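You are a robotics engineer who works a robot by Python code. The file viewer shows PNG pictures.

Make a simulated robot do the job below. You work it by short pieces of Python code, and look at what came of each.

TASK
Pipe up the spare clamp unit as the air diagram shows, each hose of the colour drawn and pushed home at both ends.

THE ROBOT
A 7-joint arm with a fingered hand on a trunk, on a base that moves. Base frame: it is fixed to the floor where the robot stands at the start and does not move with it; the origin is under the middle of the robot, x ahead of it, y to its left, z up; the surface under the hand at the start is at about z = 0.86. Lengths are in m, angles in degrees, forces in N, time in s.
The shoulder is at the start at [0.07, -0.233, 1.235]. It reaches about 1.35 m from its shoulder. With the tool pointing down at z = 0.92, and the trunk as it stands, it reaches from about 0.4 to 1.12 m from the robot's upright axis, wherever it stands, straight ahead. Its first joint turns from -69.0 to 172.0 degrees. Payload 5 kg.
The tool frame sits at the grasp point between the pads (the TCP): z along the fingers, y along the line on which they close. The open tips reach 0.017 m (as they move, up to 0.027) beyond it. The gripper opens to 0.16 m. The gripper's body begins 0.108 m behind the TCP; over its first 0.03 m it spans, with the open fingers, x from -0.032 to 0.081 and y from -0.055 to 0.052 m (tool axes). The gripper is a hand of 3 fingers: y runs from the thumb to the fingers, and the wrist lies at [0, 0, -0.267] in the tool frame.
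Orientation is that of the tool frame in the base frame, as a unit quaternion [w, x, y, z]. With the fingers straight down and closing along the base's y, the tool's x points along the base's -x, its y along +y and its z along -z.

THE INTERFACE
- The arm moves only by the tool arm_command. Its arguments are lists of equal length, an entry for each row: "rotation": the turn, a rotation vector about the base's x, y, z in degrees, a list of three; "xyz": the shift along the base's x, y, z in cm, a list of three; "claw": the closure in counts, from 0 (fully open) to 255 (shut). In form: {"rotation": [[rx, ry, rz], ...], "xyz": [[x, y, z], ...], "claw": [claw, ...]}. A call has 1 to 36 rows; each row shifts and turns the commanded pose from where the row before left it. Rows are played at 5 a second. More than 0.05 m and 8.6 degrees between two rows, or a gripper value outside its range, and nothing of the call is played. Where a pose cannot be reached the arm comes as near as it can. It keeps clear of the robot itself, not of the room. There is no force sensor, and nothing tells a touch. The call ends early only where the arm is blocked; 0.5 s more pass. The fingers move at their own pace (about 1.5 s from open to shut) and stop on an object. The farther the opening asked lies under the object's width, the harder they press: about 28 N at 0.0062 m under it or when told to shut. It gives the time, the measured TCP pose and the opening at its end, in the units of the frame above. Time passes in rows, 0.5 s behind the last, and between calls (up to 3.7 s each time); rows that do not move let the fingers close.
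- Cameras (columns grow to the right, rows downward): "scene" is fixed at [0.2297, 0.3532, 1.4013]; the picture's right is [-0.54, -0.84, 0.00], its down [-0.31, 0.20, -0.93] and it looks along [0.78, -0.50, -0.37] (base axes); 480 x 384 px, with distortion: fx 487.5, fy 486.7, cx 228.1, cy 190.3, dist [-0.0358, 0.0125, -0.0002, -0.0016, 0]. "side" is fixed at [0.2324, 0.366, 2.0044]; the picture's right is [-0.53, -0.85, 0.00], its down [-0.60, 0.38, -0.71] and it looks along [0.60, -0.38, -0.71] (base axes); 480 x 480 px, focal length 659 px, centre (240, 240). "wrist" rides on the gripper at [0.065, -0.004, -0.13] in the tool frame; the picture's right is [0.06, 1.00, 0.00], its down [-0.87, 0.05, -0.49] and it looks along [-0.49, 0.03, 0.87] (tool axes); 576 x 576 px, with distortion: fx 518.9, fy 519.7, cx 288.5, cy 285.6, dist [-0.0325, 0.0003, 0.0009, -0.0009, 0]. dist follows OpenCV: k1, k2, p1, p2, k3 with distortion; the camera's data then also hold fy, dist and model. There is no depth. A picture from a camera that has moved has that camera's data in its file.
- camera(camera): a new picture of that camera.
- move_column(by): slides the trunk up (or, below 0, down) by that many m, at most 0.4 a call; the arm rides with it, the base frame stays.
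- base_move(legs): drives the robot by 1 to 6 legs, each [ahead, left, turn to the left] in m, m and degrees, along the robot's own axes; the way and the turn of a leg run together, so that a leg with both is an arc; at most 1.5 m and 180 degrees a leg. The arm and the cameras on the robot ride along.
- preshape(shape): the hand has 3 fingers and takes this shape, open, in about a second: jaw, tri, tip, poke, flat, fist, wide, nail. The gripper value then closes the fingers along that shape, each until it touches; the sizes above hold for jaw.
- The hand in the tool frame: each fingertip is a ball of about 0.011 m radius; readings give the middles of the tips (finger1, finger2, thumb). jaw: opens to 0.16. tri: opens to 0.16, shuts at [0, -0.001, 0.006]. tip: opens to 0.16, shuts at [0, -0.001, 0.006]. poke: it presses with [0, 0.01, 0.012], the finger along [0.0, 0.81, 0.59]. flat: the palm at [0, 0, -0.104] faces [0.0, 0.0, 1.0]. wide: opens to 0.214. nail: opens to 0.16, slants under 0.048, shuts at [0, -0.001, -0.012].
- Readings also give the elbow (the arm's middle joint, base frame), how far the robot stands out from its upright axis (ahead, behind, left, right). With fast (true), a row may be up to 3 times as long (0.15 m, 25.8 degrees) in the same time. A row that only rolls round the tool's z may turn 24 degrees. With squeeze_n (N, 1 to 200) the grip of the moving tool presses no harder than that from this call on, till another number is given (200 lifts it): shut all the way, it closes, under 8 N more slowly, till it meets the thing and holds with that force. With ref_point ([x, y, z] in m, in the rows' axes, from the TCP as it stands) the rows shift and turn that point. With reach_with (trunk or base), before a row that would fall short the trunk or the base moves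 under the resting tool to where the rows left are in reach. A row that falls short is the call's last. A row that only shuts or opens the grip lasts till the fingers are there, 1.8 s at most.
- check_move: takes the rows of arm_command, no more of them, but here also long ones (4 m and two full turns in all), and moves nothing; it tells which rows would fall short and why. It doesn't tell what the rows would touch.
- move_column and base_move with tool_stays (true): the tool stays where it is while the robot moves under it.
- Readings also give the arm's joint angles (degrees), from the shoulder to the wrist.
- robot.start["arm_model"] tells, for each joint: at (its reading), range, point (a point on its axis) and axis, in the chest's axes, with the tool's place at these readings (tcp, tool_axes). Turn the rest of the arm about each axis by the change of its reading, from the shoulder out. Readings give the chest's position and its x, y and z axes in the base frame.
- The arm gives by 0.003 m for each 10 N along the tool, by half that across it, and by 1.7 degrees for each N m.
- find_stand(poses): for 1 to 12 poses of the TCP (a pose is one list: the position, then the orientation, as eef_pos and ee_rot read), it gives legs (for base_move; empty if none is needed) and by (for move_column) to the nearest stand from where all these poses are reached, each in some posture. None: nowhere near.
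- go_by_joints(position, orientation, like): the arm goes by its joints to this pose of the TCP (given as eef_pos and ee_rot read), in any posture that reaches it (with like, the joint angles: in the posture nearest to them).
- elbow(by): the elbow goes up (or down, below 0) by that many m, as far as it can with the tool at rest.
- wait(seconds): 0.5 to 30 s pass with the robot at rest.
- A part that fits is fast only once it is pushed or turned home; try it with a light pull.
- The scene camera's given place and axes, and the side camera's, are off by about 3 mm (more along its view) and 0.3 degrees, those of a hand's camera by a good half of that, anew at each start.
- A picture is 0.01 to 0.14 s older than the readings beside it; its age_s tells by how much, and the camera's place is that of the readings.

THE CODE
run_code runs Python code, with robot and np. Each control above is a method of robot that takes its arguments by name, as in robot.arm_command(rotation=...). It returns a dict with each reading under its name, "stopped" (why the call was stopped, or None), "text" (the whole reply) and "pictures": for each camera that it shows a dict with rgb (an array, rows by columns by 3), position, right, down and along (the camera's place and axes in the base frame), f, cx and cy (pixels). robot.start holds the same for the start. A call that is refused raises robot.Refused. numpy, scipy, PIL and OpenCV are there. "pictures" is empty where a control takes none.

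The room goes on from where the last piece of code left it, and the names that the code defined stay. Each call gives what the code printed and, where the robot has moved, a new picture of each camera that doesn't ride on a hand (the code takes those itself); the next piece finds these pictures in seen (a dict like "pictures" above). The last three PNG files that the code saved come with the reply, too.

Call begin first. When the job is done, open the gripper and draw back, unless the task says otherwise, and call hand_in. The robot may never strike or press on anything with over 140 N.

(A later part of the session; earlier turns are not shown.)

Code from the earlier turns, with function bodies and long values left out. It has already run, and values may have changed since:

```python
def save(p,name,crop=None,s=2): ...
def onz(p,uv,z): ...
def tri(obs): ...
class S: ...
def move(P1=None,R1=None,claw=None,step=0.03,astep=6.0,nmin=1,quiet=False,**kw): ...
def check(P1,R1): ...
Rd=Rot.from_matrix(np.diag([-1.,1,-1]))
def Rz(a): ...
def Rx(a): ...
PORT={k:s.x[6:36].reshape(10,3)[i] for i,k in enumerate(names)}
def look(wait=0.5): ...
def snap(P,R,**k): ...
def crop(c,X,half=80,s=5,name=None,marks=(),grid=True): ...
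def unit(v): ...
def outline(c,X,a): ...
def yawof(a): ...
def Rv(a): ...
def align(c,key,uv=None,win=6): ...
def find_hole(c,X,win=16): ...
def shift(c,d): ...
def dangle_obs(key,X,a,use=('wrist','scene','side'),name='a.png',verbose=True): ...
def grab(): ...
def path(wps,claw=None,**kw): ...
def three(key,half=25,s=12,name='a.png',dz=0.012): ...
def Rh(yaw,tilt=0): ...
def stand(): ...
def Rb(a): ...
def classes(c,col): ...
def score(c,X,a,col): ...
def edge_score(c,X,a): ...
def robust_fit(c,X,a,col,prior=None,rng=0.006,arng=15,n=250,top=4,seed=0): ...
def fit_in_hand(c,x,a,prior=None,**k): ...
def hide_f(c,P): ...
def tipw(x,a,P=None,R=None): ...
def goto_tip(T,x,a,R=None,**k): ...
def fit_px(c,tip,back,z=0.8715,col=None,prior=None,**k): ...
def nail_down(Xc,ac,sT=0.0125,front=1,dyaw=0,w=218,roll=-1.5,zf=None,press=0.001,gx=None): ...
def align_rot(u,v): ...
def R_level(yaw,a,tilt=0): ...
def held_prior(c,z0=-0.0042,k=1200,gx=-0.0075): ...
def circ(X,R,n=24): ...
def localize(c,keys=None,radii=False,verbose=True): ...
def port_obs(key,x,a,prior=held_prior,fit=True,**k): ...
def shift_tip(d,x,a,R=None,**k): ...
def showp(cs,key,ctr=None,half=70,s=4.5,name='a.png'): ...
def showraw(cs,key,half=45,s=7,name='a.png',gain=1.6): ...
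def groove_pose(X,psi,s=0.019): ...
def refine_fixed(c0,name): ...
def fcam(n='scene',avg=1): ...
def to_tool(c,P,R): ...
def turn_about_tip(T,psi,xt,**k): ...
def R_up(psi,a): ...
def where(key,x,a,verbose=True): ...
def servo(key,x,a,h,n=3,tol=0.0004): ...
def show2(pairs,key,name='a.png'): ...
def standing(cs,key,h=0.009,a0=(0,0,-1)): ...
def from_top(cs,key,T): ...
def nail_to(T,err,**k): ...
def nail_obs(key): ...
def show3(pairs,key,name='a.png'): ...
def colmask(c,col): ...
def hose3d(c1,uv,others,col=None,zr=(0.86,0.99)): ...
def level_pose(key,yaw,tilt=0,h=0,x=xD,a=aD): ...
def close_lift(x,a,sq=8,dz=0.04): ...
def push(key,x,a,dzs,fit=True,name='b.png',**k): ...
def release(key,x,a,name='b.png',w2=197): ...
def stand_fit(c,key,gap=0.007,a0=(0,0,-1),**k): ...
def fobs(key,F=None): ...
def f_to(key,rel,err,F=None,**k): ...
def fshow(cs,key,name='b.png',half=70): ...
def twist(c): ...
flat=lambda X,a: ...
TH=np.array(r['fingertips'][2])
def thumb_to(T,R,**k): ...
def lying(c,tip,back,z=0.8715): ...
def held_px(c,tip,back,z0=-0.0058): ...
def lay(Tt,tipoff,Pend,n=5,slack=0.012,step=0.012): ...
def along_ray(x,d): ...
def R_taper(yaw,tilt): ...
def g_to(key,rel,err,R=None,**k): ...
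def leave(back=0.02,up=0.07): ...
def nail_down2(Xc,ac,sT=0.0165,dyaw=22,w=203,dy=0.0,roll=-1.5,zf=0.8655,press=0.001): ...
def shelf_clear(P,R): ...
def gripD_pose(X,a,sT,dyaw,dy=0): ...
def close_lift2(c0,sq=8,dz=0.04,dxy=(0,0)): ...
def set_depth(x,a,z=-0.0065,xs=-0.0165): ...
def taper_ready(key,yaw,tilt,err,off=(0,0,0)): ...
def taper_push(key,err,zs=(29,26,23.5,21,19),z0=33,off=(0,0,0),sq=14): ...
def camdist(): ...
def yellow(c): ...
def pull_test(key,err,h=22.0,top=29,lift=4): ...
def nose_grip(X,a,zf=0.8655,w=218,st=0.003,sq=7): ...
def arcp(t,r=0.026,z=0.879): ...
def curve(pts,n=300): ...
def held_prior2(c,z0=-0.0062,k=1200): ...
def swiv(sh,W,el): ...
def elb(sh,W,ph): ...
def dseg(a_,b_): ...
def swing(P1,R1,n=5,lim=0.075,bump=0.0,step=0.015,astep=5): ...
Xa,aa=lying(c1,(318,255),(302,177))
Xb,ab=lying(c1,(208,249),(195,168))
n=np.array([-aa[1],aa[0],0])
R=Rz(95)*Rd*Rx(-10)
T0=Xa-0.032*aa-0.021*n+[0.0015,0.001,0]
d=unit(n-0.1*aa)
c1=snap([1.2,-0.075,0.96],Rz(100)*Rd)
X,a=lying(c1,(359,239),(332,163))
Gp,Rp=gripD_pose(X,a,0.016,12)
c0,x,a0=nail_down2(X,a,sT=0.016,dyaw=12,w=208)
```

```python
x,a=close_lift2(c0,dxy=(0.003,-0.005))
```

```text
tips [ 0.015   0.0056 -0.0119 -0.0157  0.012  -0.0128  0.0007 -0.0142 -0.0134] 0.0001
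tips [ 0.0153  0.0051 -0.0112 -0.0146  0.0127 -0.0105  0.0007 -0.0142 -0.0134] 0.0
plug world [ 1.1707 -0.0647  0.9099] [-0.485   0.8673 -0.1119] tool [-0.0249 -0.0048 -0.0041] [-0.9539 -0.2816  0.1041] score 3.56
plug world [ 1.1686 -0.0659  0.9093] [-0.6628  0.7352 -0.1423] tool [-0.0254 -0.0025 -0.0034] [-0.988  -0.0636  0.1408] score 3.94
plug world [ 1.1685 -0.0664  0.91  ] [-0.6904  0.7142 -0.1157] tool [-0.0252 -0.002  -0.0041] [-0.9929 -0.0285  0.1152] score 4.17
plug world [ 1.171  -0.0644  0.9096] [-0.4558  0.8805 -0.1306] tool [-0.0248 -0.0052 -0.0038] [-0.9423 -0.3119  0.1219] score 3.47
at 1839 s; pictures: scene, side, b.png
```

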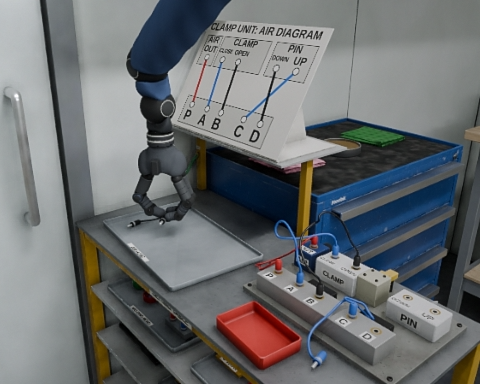

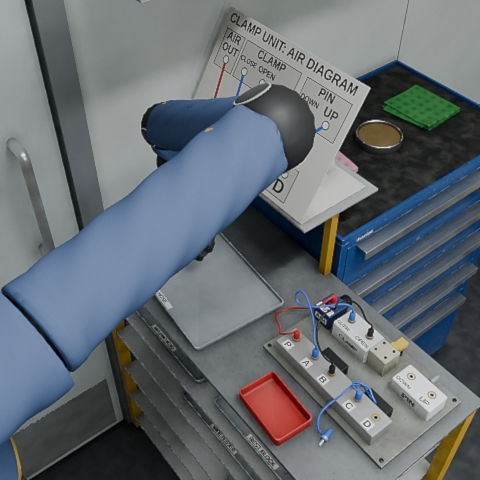

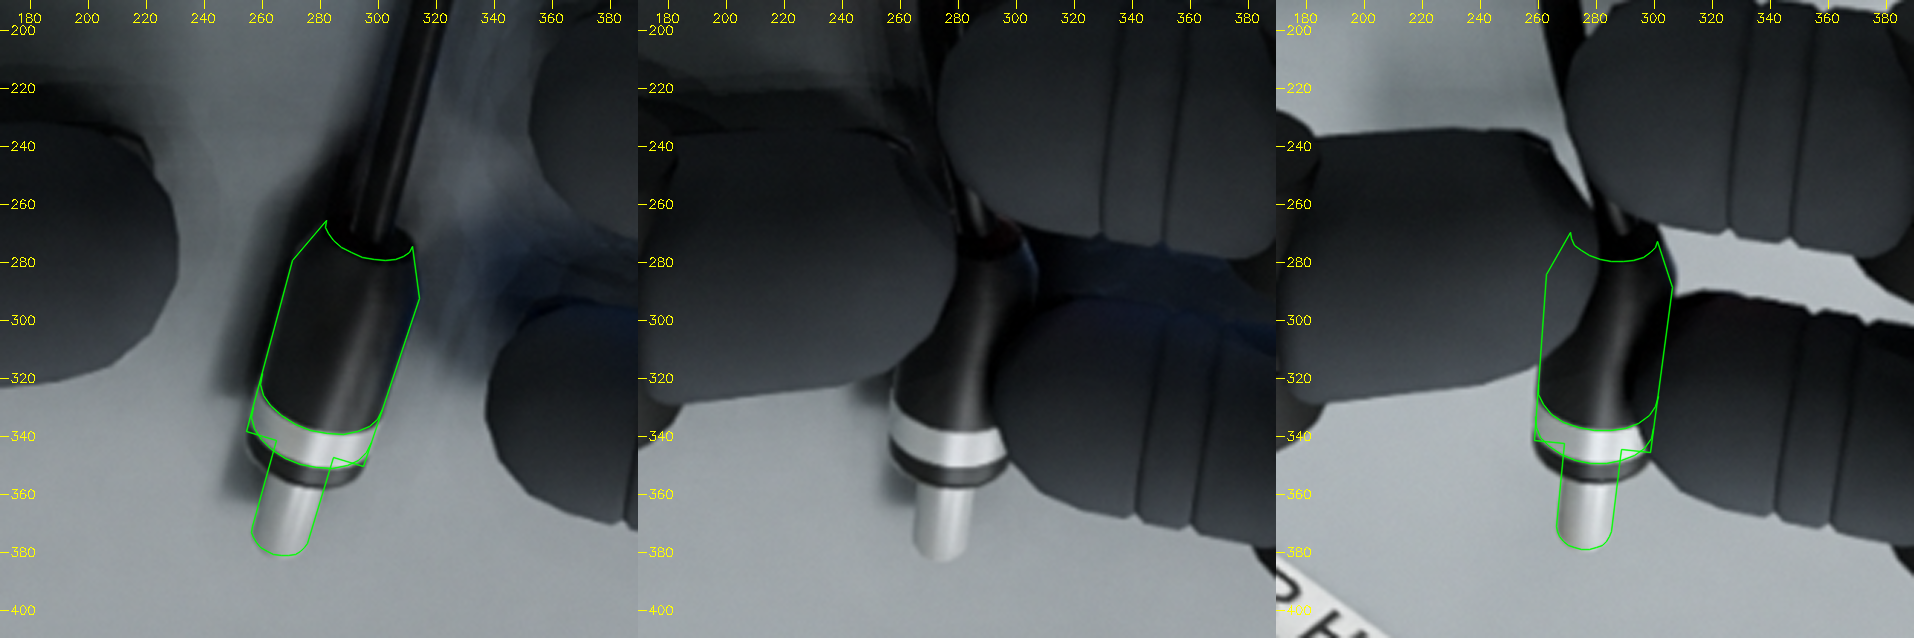

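```python
path([([1.17,-0.07,1.0],Rz(125)*Rd,0.012,4),([1.14,-0.06,1.15],Rz(90)*Rd,0.012,4),([1.10,-0.05,1.27],Rz(60)*Rd,0.012,4)])
robot.wait(seconds=2); sc=fcam('scene')
path([([0.85,-0.04,1.27],Rz(-20)*Rd,0.012,4),([0.60,-0.05,1.25],Rz(-100)*Rd,0.012,4)])
ca=look(8); s2=fcam('scene'); print(camdist())
x,a=fit_in_hand(ca,x,a,prior=held_prior2(ca,-0.0064),rng=0.002,arng=6)
save(np.hstack([crop(sc,[1.1,-0.07,1.08],110,2.8)[:616,:616],crop(ca,(288,220),220,1.4),crop(s2,[0.6,-0.05,1.08],140,2.2)]),'a.png',s=1)
```

```text
t 1848.5 P [ 1.0959 -0.0508  1.2704] err mm [-4.1 -0.8  0.4] rot err [ 0.1  0.3 -0.3] w 0.0 stop None q [123.0, 5.9, -105.9, 102.9, -70.8, 29.1, -47.3]
 t 1860.2 P [ 0.5987 -0.0501  1.2485] err mm [-1.3 -0.1 -1.5] rot err [ 0.2 -0.  -0.1] w 0.0 stop None q [137.1, 53.5, -126.9, 125.6, -77.5, 22.8, 81.3]
(np.float64(0.256), array([0.2494, 0.193 , 1.6786]))
plug world [ 0.5923 -0.0748  1.2525] [-0.2196 -0.9629 -0.1571] tool [-0.025  -0.0023 -0.0037] [-0.9866 -0.0482  0.1556] score 3.88
at 1868 s; pictures: scene, side, a.png
```

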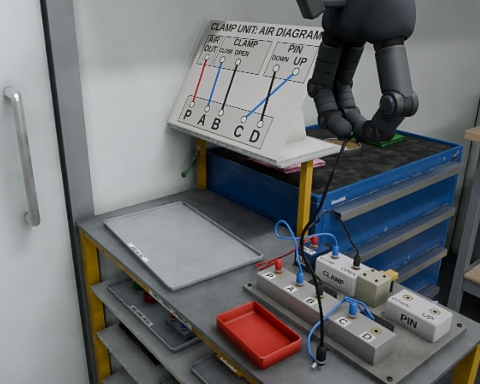

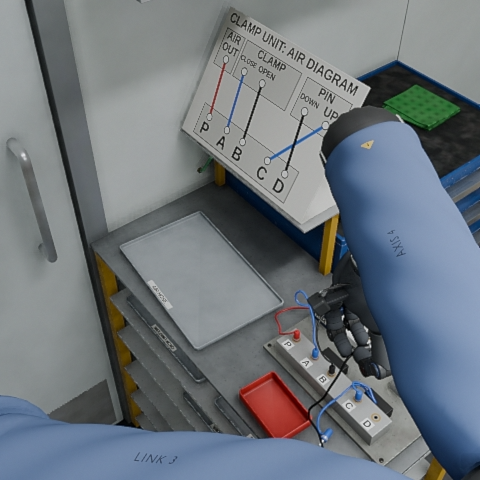

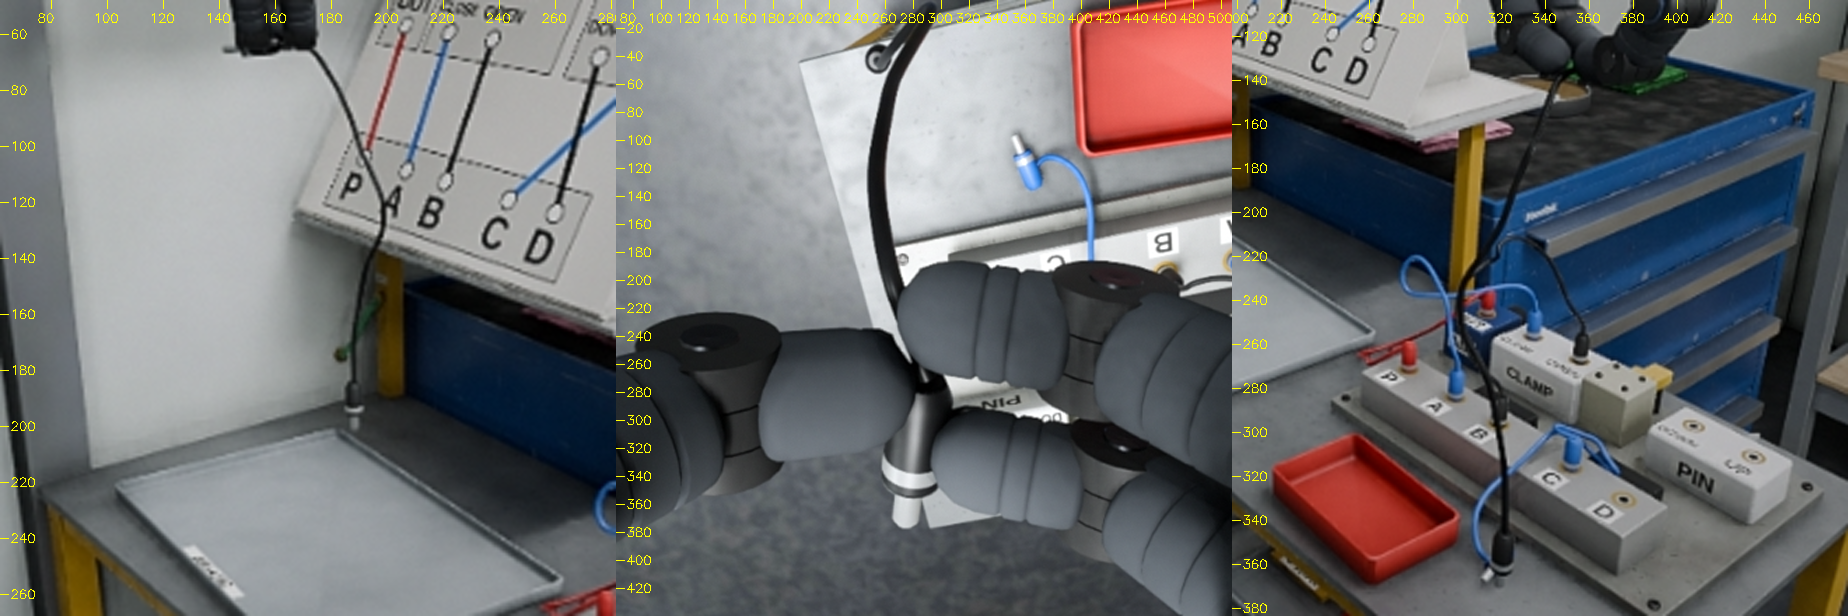

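```python
Bk,e=tri([(ca,(255,42)),(s2,(321,346))]); print(Bk,e)
tipoff=Bk-[0,0,0.039]-S.P
Tt=np.array([0.583,-0.028,0.8605]); P0=Tt-tipoff; print(P0)
move(P0+[0,0,0.025],step=0.008,quiet=True); robot.wait(seconds=4)
lay(Tt,tipoff,[0.615,-0.19,1.06],slack=0.012,step=0.008)
c=look(); print(camdist())
save(np.hstack([crop(c,(288,288),288,1.5)[:860,:860],crop(fcam('side'),[0.6,-0.1,0.9],86,5)]),'a.png',s=1)
```

```text
[ 0.5795 -0.0107  0.989 ] [[-0.3, 0.4], [-0.3, -0.0]]
[ 0.6035 -0.0673  1.1605]
arc 0.3032920171113178 0.25897538493069183
 t 1880.6 P [ 0.6127 -0.191   1.0587] err mm [-2.3 -1.  -1.3] rot err [-0.  -0.3 -0.1] w 0.0 stop None q [114.2, 46.1, -127.2, 106.6, -66.7, 10.3, 72.6]
(np.float64(0.271), array([0.3085, 0.0716, 1.5754]))
at 1881 s; pictures: scene, side, a.png
```

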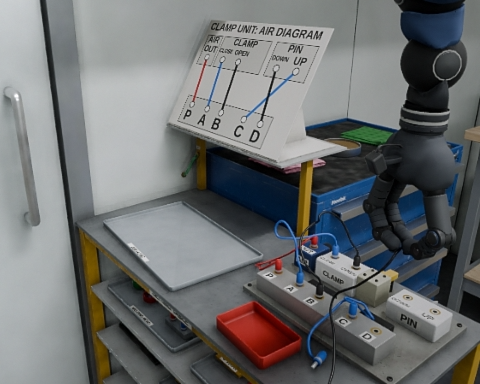

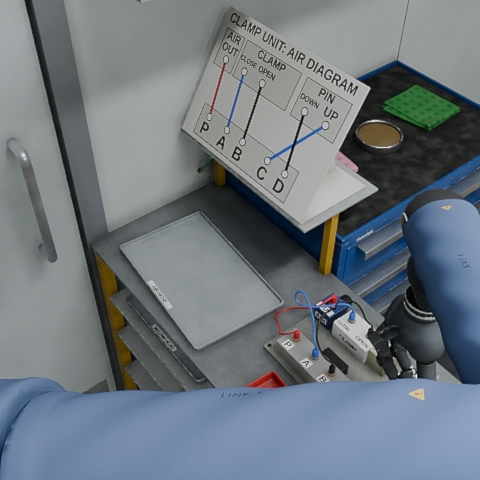

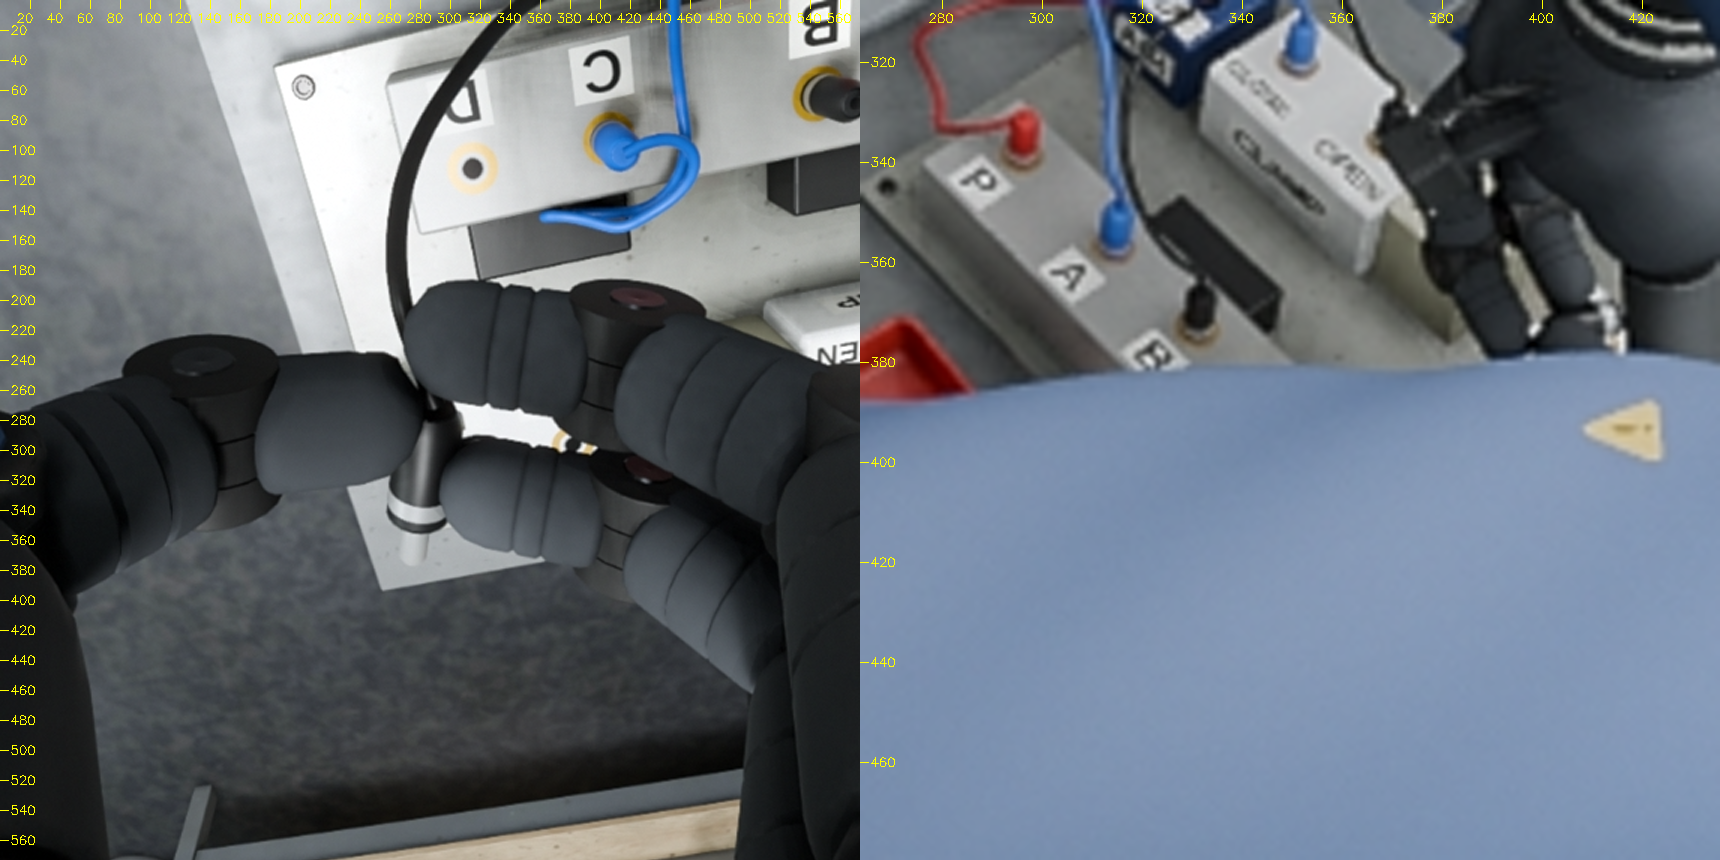

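```python
Pl,Rl=level_pose('D',0,6,0.055,x,a); print(Pl,Rl.apply(a),check(Pl,Rl))
swing(Pl,Rl,n=8,step=0.01,astep=5)
c,x,a,e=port_obs('D',x,a,prior=lambda c:held_prior2(c,-0.0064))
save(np.hstack([crop(c,(288,288),288,1.1)[:630,:630],crop(c,(275,360),70,4.5,marks=outline(c,*c['fit'])+[PORT['D']]),crop(fcam('side'),[0.6,-0.1,0.9],70,4.5)]),'a.png',s=1)
```

```text
[ 0.6348 -0.1827  0.9996] [ 0.0515  0.     -0.9987] every row is in reach
fingertips at the last pose, as now bent (base frame): [[0.622, -0.186, 1.015], [0.62, -0.197, 0.986], [0.62, -0.169, 1.0]]
camdist [0.246, 0.227, 0.204, 0.182, 0.16, 0.135, 0.124, 0.123] [51.5, 66.2, -78.5, 88.2, -14.7, 59.5, 136.1]
plug world [ 0.6278 -0.1821  0.9753] [ 0.082   0.0113 -0.9966] tool [-0.0248 -0.0022 -0.0032] [-0.9812 -0.0573  0.1841] score 4.09
localize ['C', 'D'] d mm [-2.5 -1.5 -0.4] rot [-0.03  0.02 -0.08] res 0.12 
tip-hole mm [-2.8 -2.  54.8] axis [ 0.0817  0.0107 -0.9966]
at 1892 s; pictures: scene, side, a.png
```

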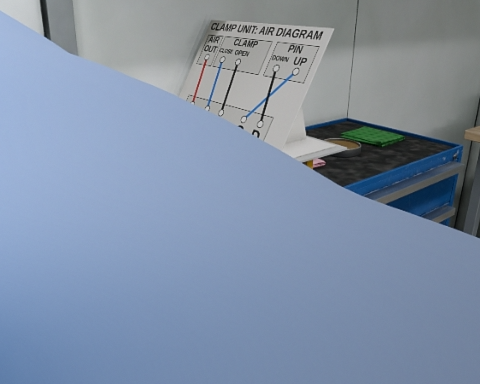

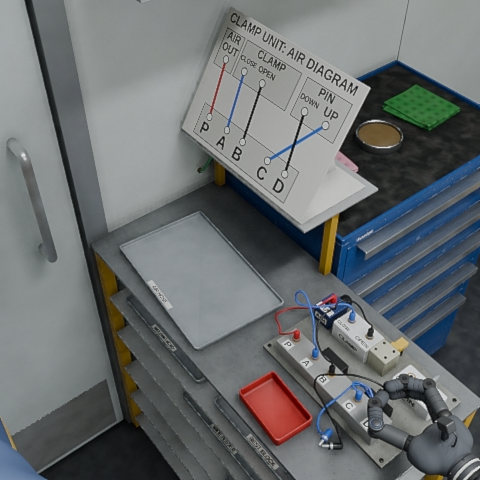

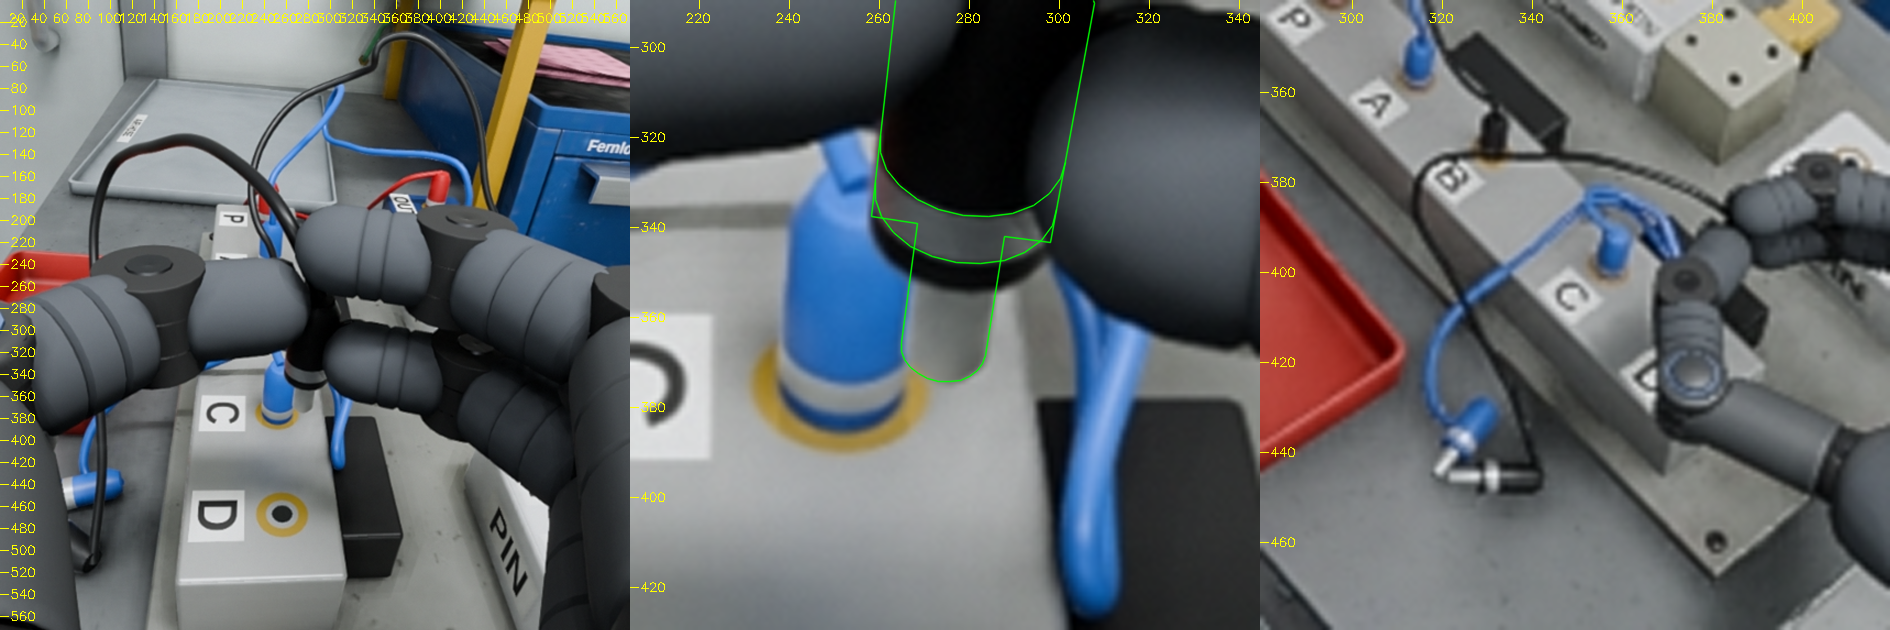

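```python
err=c['P']-S.P
Pl,Rl=level_pose('D',0,8,0.012,x,a)
move(Pl-err,Rl,step=0.005,astep=1,quiet=True)
c,x,a,e=port_obs('D',x,a,prior=lambda c:held_prior2(c,-0.0063))
a_=unit(a-np.array([0,0,0.03])); x_=x; 
c2,e=servo('D',x,a,0.003,n=2,tol=0.0003)
save(np.hstack([crop(v,(275,355),65,7,marks=outline(v,*v['fit'])+[PORT['D']]) for v in (c,c2)]),'a.png',s=1); print(camdist())
```

```text
plug world [ 0.6308 -0.1797  0.9321] [ 0.0456  0.0003 -0.999 ] tool [-0.0249 -0.0022 -0.0032] [-0.9822 -0.0527  0.1802] score 4.09
localize ['B', 'D', 'OPEN', 'OUT'] d mm [-2.5 -0.5 -1. ] rot [-0.02 -0.04 -0.2 ] res 0.04 
tip-hole mm [-0.2  1.  11.2] axis [ 0.0463 -0.0002 -0.9989]
localize ['B', 'D', 'OPEN', 'OUT'] d mm [-2.5 -0.4 -1.1] rot [-0.03 -0.04 -0.21] res 0.03 
  tip-hole mm [-0.1  1.  11.1] axis [ 0.0464 -0.0003 -0.9989] tips [ 0.0152  0.0045 -0.0117 -0.0144  0.0129 -0.0112  0.0007 -0.0142 -0.0134]
localize ['B', 'D', 'OPEN'] d mm [-2.6 -0.5 -1.3] rot [-0.03  0.01 -0.19] res 0.06 
  tip-hole mm [-0.2 -0.4  2.7] axis [ 0.0446 -0.0001 -0.999 ] tips [ 0.0152  0.0045 -0.0117 -0.0144  0.0129 -0.0112  0.0007 -0.0142 -0.0134]
localize ['B', 'D', 'OPEN'] d mm [-2.7 -0.7 -1.3] rot [-0.07  0.04 -0.21] res 0.03 
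  tip-hole mm [-0.   0.2  2.9] axis [ 0.0442 -0.0003 -0.999 ] tips [ 0.0152  0.0045 -0.0117 -0.0144  0.0129 -0.0112  0.0007 -0.0142 -0.0134]
(np.float64(0.142), array([0.1891, 0.2239, 1.2553]))
at 1904 s; pictures: scene, side, a.png
```

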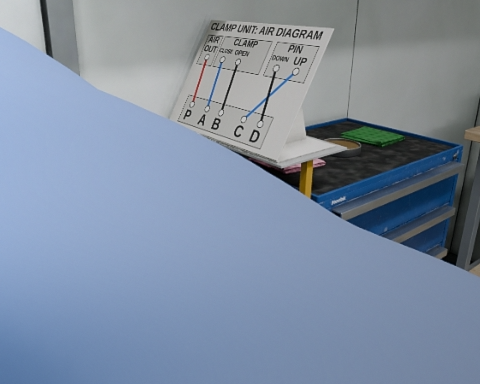

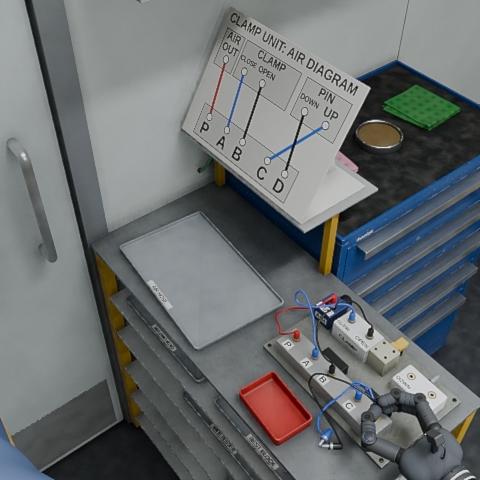

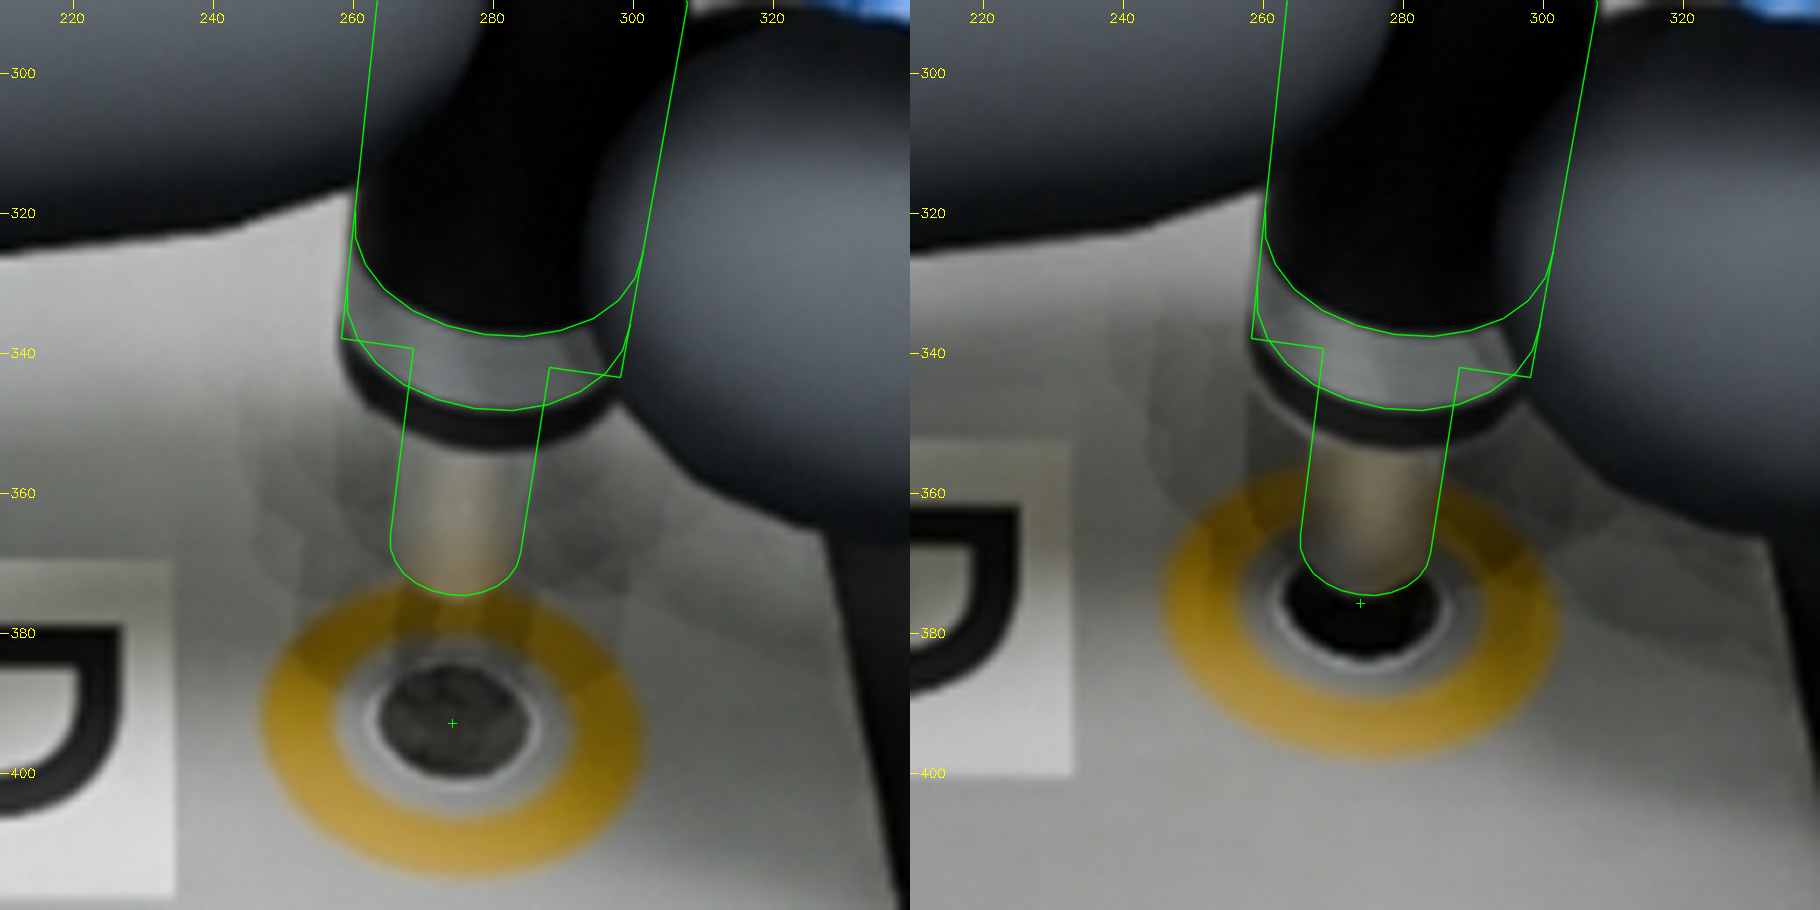

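```python
cs=push('D',x,a,[.0013,.0013,.0013,.0013])
```

```text
rigid tip-hole [-0.6 -0.5  2.2] lag [-4.8 -2.4 -0.9] rot [ 0.3 -0.2 -0.6] tips [ 15.2   4.5 -11.7 -14.9  11.9 -10.8   0.7 -14.2 -13.4] ['B', 'D', 'OPEN']
rigid tip-hole [-0.9 -0.2  1.8] lag [-5.2 -2.1  0. ] rot [ 0.2 -0.3 -0.6] tips [ 15.2   4.5 -11.7 -14.7  12.7 -11.    0.7 -14.2 -13.4] ['B', 'D', 'OPEN', 'OUT']
rigid tip-hole [-0.8 -0.3  1. ] lag [-5.  -2.2  0.5] rot [ 0.2 -0.2 -0.6] tips [ 15.2   4.5 -11.7 -14.7  12.7 -11.   -0.1 -13.4 -12.3] ['B', 'D', 'OPEN', 'OUT']
rigid tip-hole [-0.8 -0.3  1. ] lag [-5.  -2.2  1.8] rot [ 0.2 -0.2 -0.6] tips [ 15.2   4.5 -11.7 -14.7  12.7 -11.   -0.1 -13.4 -12.3] ['B', 'D', 'OPEN', 'OUT']
at 1910 s; pictures: scene, side, b.png
```

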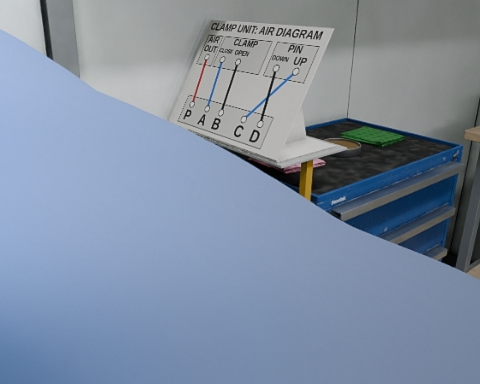

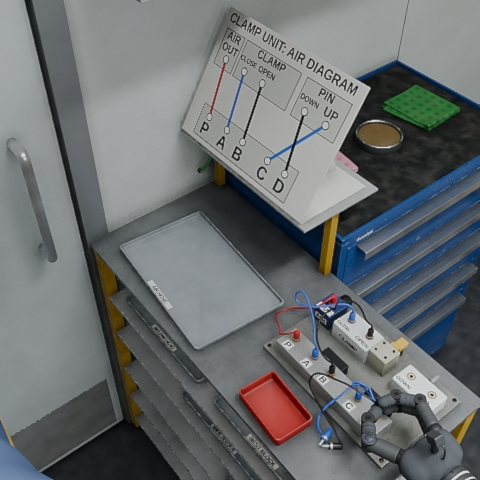

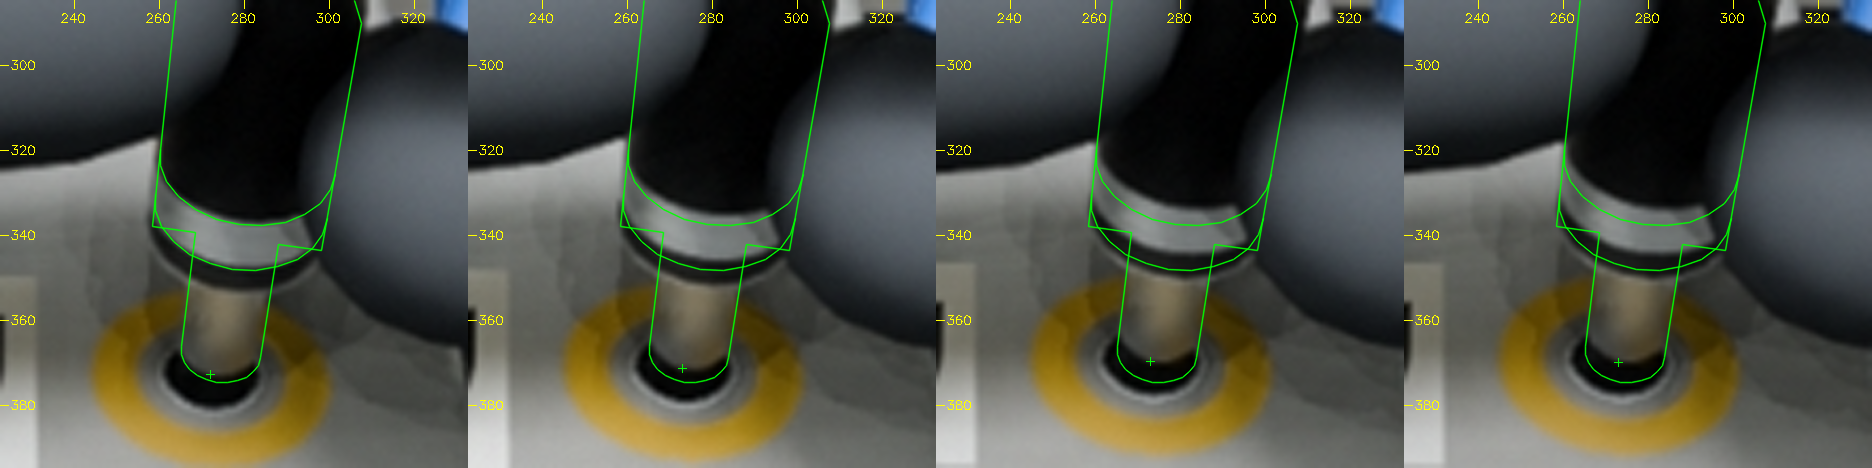

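```python
def contact_fix(key,x,a,lift,dx=(0.001,0,0.002)):
    c=look(); c['ft']=(x,a); c=localize(c,verbose=False); pz=PORT[key][2]
    x2,a2=fit_in_hand(c,x+np.array(dx),a,prior=lambda X,a_:[((X+0.013*a_)[2]-pz+0.0003)*2000],rng=0.003,arng=6)
    X,A=c['fit']; print('tip',(X+0.013*A-PORT[key])*1e3,A)
    zg=(x2-a2*((x2[0]+0.0075)/a2[0]))[2]; zt=(x2+0.013*a2)[2]; print('zg',zg,'ztip',zt)
    move(S.P+[0,0,lift],step=0.002,quiet=True)
    c2,x3,a3,e=port_obs(key,x2,a2,prior=lambda c:held_prior2(c,zg),rng=0.0015,arng=4)
    save(np.hstack([crop(v,(280,340),60,7,marks=outline(v,*v['fit'])+[PORT[key]]) for v in (c,c2)]),'a.png',s=1)
    return x2,a2,x3,a3
x2,a2,x3,a3=contact_fix('D',x,a,0.005)
```

```text
plug world [ 0.631  -0.1823  0.9198] [ 0.0643  0.0115 -0.9979] tool [-0.026  -0.0019  0.0005] [-0.9778 -0.0658  0.1988] score 3.89
tip [ 2.7131 -0.4685 -0.2714] [ 0.0643  0.0115 -0.9979]
zg -0.0032500708776793856 ztip 0.003088327720513494
plug world [ 0.6338 -0.1809  0.9209] [ 0.0546  0.0197 -0.9983] tool [-0.0264 -0.0022  0.0003] [-0.9793 -0.0716  0.1895] score 3.83
localize ['B', 'D', 'OPEN'] d mm [-2.5 -0.7 -0.8] rot [-0.06  0.02 -0.25] res 0.02 
tip-hole mm [ 2.8 -0.3 -0. ] axis [ 0.0544  0.0185 -0.9983]
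at 1912 s; pictures: scene, side, a.png
```

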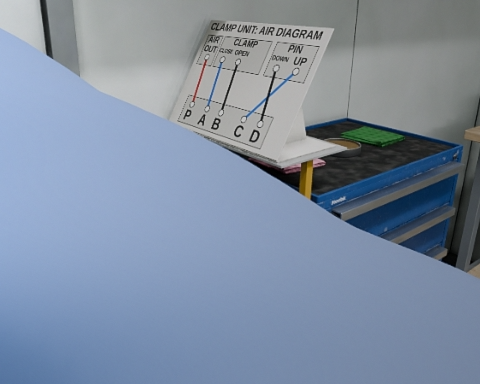

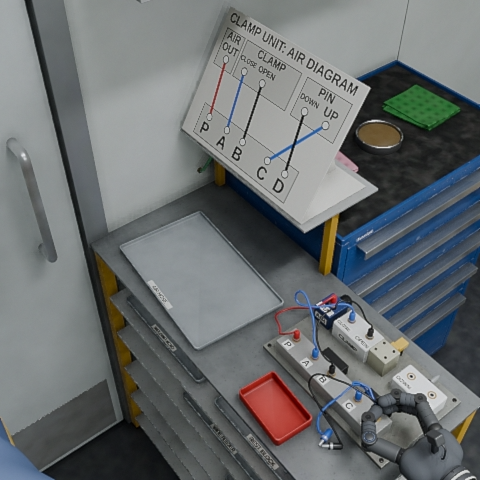

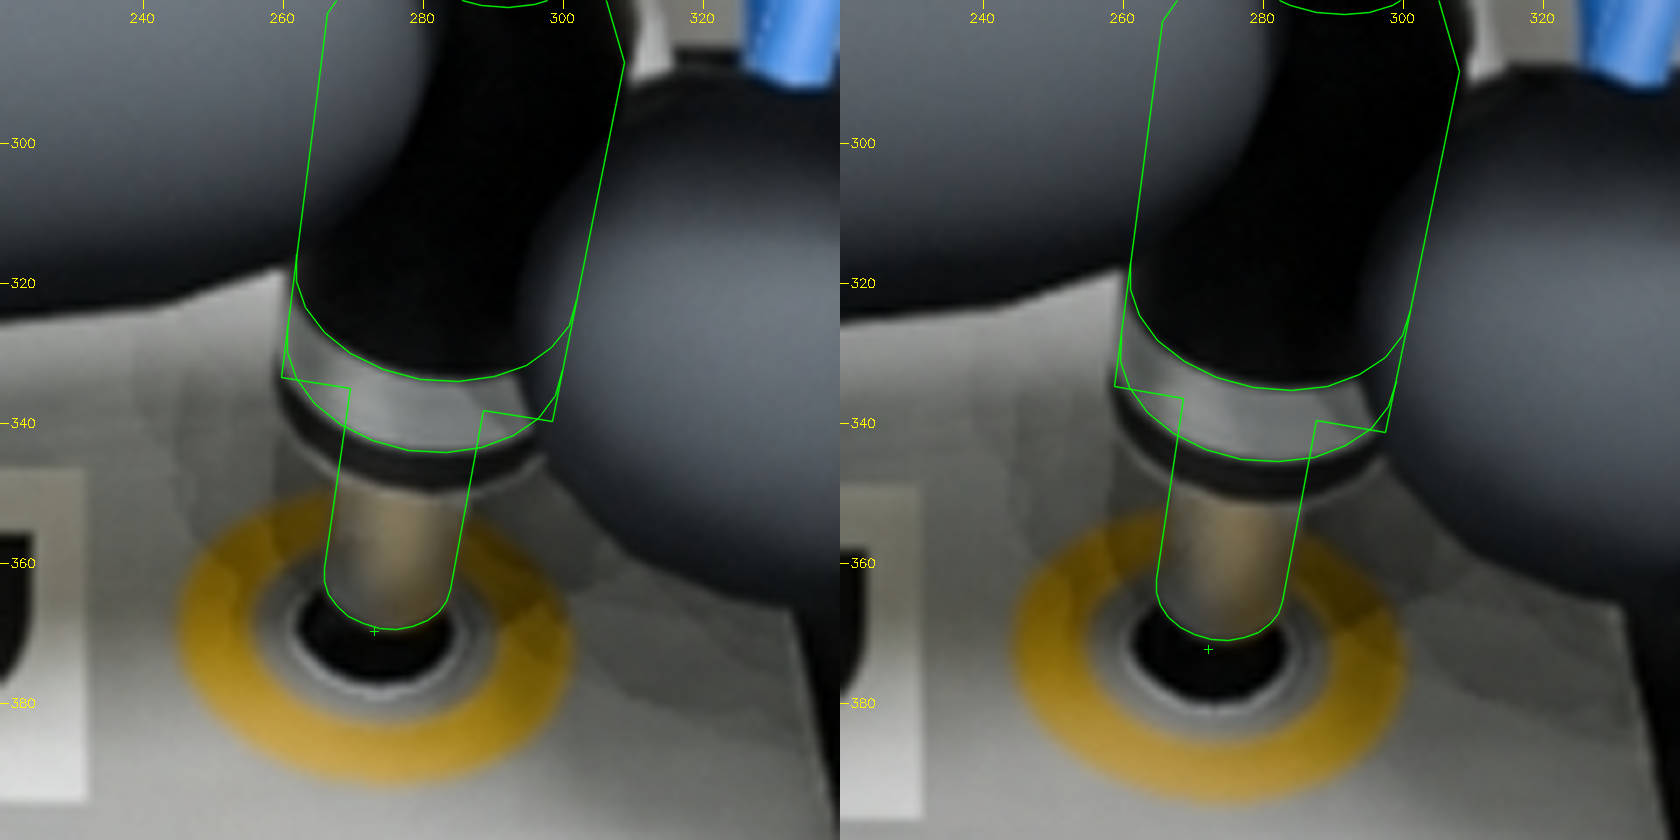

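```python
x,a=x3,a3
move(S.P+[0,0,0.002],step=0.002,quiet=True)
c,e=servo('D',x,a,0.0015,n=3,tol=0.0003)
cs=push('D',x,a,[0,.0018,.0018,.0018])
```

```text
localize ['B', 'D', 'OPEN'] d mm [-3.1 -0.4 -0.7] rot [-0.02  0.03 -0.15] res 0.03 
  tip-hole mm [2.7 0.3 2.7] axis [ 0.0545  0.0191 -0.9983] tips [ 0.0152  0.0045 -0.0117 -0.0147  0.0127 -0.011  -0.0001 -0.0134 -0.0123]
localize ['B', 'D', 'OPEN'] d mm [-3.6 -1.  -1.2] rot [-0.03  0.02 -0.24] res 0.02 
  tip-hole mm [ 0.  -0.5  1.3] axis [ 0.0544  0.0191 -0.9983] tips [ 0.0152  0.0045 -0.0117 -0.0147  0.0127 -0.011  -0.0001 -0.0134 -0.0123]
localize ['B', 'D', 'OPEN', 'OUT'] d mm [-3.6 -0.7 -1.2] rot [-0.04 -0.04 -0.25] res 0.01 
  tip-hole mm [0.  0.  1.7] axis [ 0.0557  0.0181 -0.9983] tips [ 0.0152  0.0045 -0.0117 -0.0147  0.0127 -0.011  -0.0001 -0.0134 -0.0123]
rigid tip-hole [0.2 0.  1.6] lag [-4.7 -2.2 -1.7] rot [ 0.2 -0.2 -0.6] tips [ 15.2   4.5 -11.7 -14.7  12.7 -11.   -0.1 -13.4 -12.3] ['B', 'D', 'OPEN', 'OUT']
rigid tip-hole [-0.1 -0.3 -0.2] lag [-4.9 -2.4 -1.7] rot [ 0.2 -0.1 -0.5] tips [ 15.2   4.5 -11.7 -14.7  12.7 -11.   -0.1 -13.4 -12.3] ['B', 'D', 'OPEN']
rigid tip-hole [-0.  -0.3 -1.9] lag [-4.9 -2.5 -1.7] rot [ 0.3 -0.2 -0.6] tips [ 15.2   4.5 -11.7 -14.7  12.7 -11.   -0.1 -13.4 -12.3] ['B', 'D', 'OPEN', 'OUT']
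rigid tip-hole [-0.3 -0.  -3. ] lag [-5.2 -2.2 -0.9] rot [ 0.3 -0.3 -0.6] tips [ 15.2   4.5 -11.7 -14.7  12.7 -11.   -0.1 -13.4 -12.3] ['B', 'D', 'OPEN', 'OUT']
at 1919 s; pictures: scene, side, b.png
```

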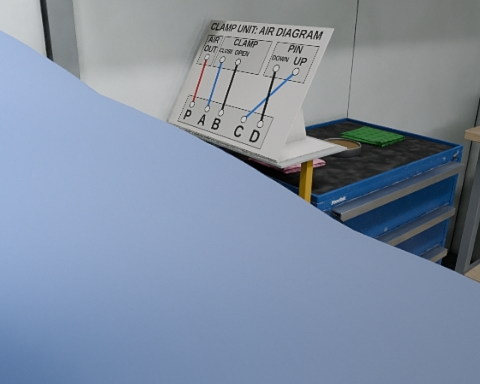

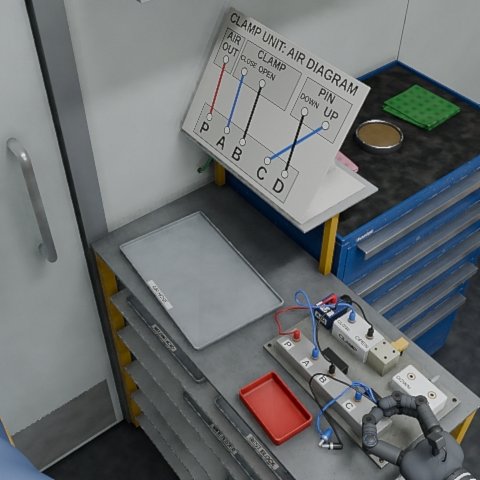

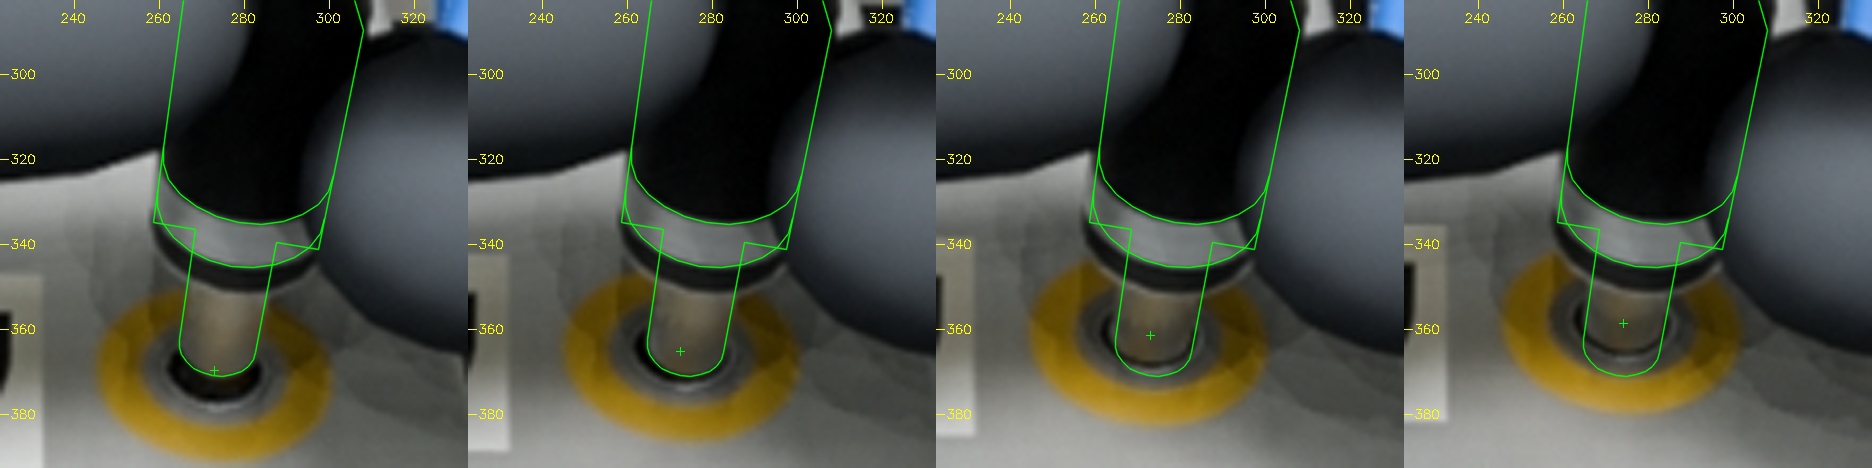

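```python
cs=push('D',x,a,[[0.0003,0,-0.002],.002,.002,.0015])
```

```text
rigid tip-hole [-1.1 -0.5 -5.1] lag [-6.2 -2.7 -1. ] rot [ 0.3 -0.2 -0.5] tips [ 15.2   4.5 -11.7 -14.7  12.7 -11.   -0.1 -13.4 -12.3] ['CLOSE', 'D', 'OPEN', 'OUT']
rigid tip-hole [ 2.5 -1.5 -6.6] lag [-2.6 -3.7 -0.5] rot [ 0.2 -0.2 -0.4] tips [ 15.2   4.5 -11.7 -14.7  12.7 -11.   -0.1 -13.4 -12.3] ['A', 'CLOSE', 'OUT', 'P']
rigid tip-hole [ 3.3 -1.7 -7.4] lag [-1.8 -3.9  0.6] rot [ 0.2 -0.2 -0.4] tips [ 15.2   4.5 -11.7 -14.7  12.7 -11.   -0.1 -13.4 -12.3] ['A', 'CLOSE', 'OUT', 'P']
rigid tip-hole [ 0.2 -0.7 -8.4] lag [-5.  -2.8  1.2] rot [ 0.2 -0.3 -0.5] tips [ 15.2   4.5 -11.7 -14.7  12.7 -11.   -0.1 -13.4 -12.3] ['D', 'OPEN', 'OUT']
at 1923 s; pictures: scene, side, b.png
```

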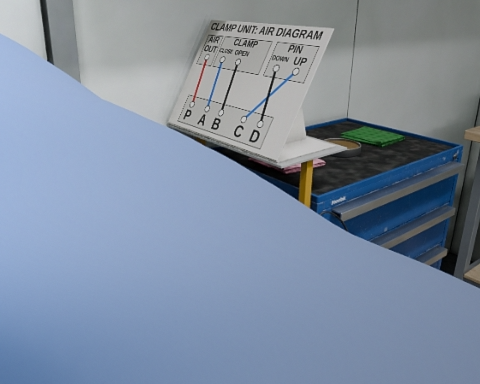

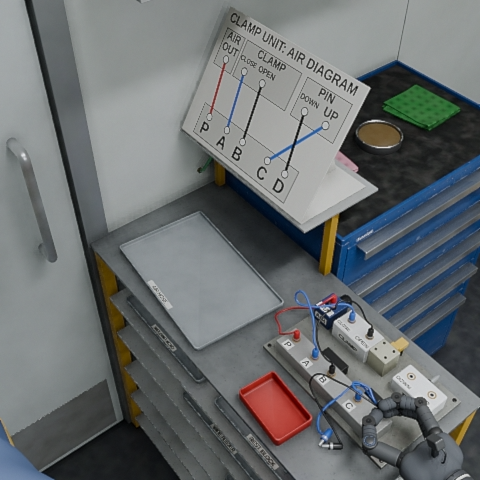

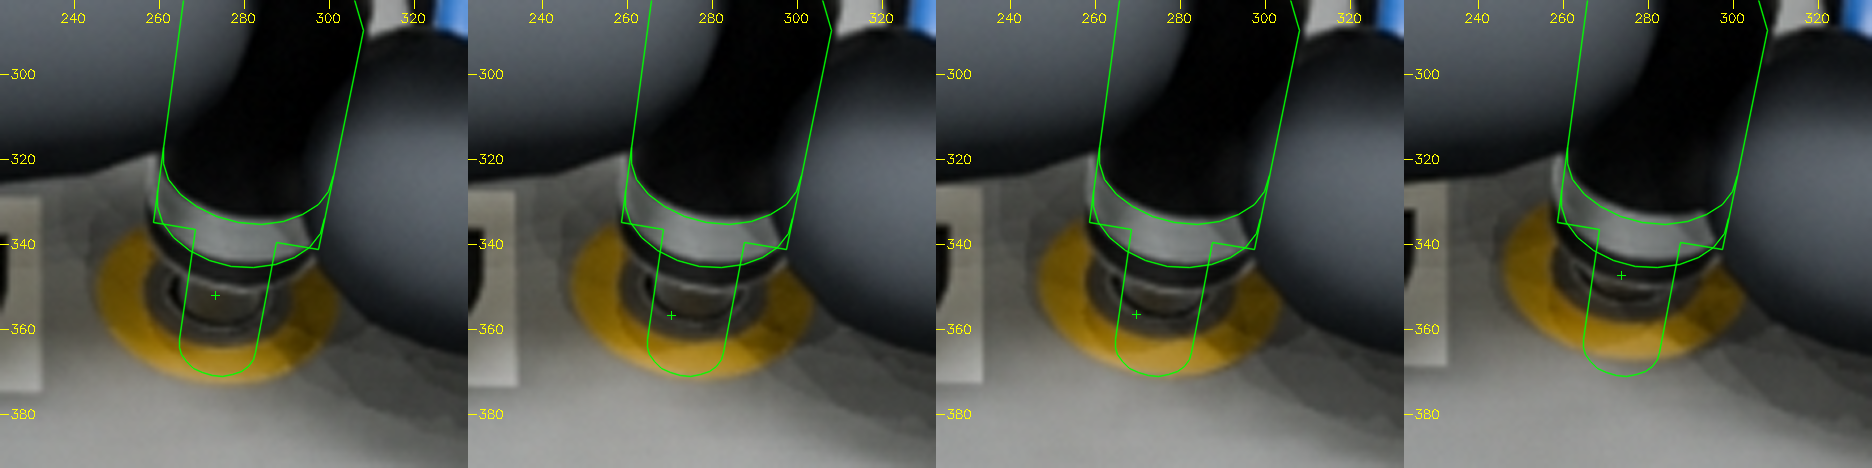

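```python
cs=push('D',x,a,[.002,.002,.002])
```

```text
rigid tip-hole [ 0.8 -1.1 -9.7] lag [-4.4 -3.2  1.9] rot [ 0.2 -0.2 -0.4] tips [ 15.2   4.5 -11.7 -14.7  12.7 -11.   -0.1 -13.4 -12.3] ['A', 'CLOSE', 'D', 'OPEN', 'OUT', 'P']
rigid tip-hole [  0.   -0.8 -11.4] lag [-5.2 -2.9  2.1] rot [ 0.1 -0.3 -0.5] tips [ 15.1   3.6 -13.3 -14.7  12.7 -11.   -0.1 -13.4 -12.3] ['B', 'D', 'OPEN', 'OUT']
rigid tip-hole [  0.6  -1.1 -12.9] lag [-4.6 -3.2  2.6] rot [ 0.2 -0.3 -0.4] tips [ 15.2   3.2 -13.4 -14.7  12.7 -11.   -0.1 -13.4 -12.3] ['CLOSE', 'D', 'OPEN', 'OUT', 'P']
at 1927 s; pictures: scene, side, b.png
```

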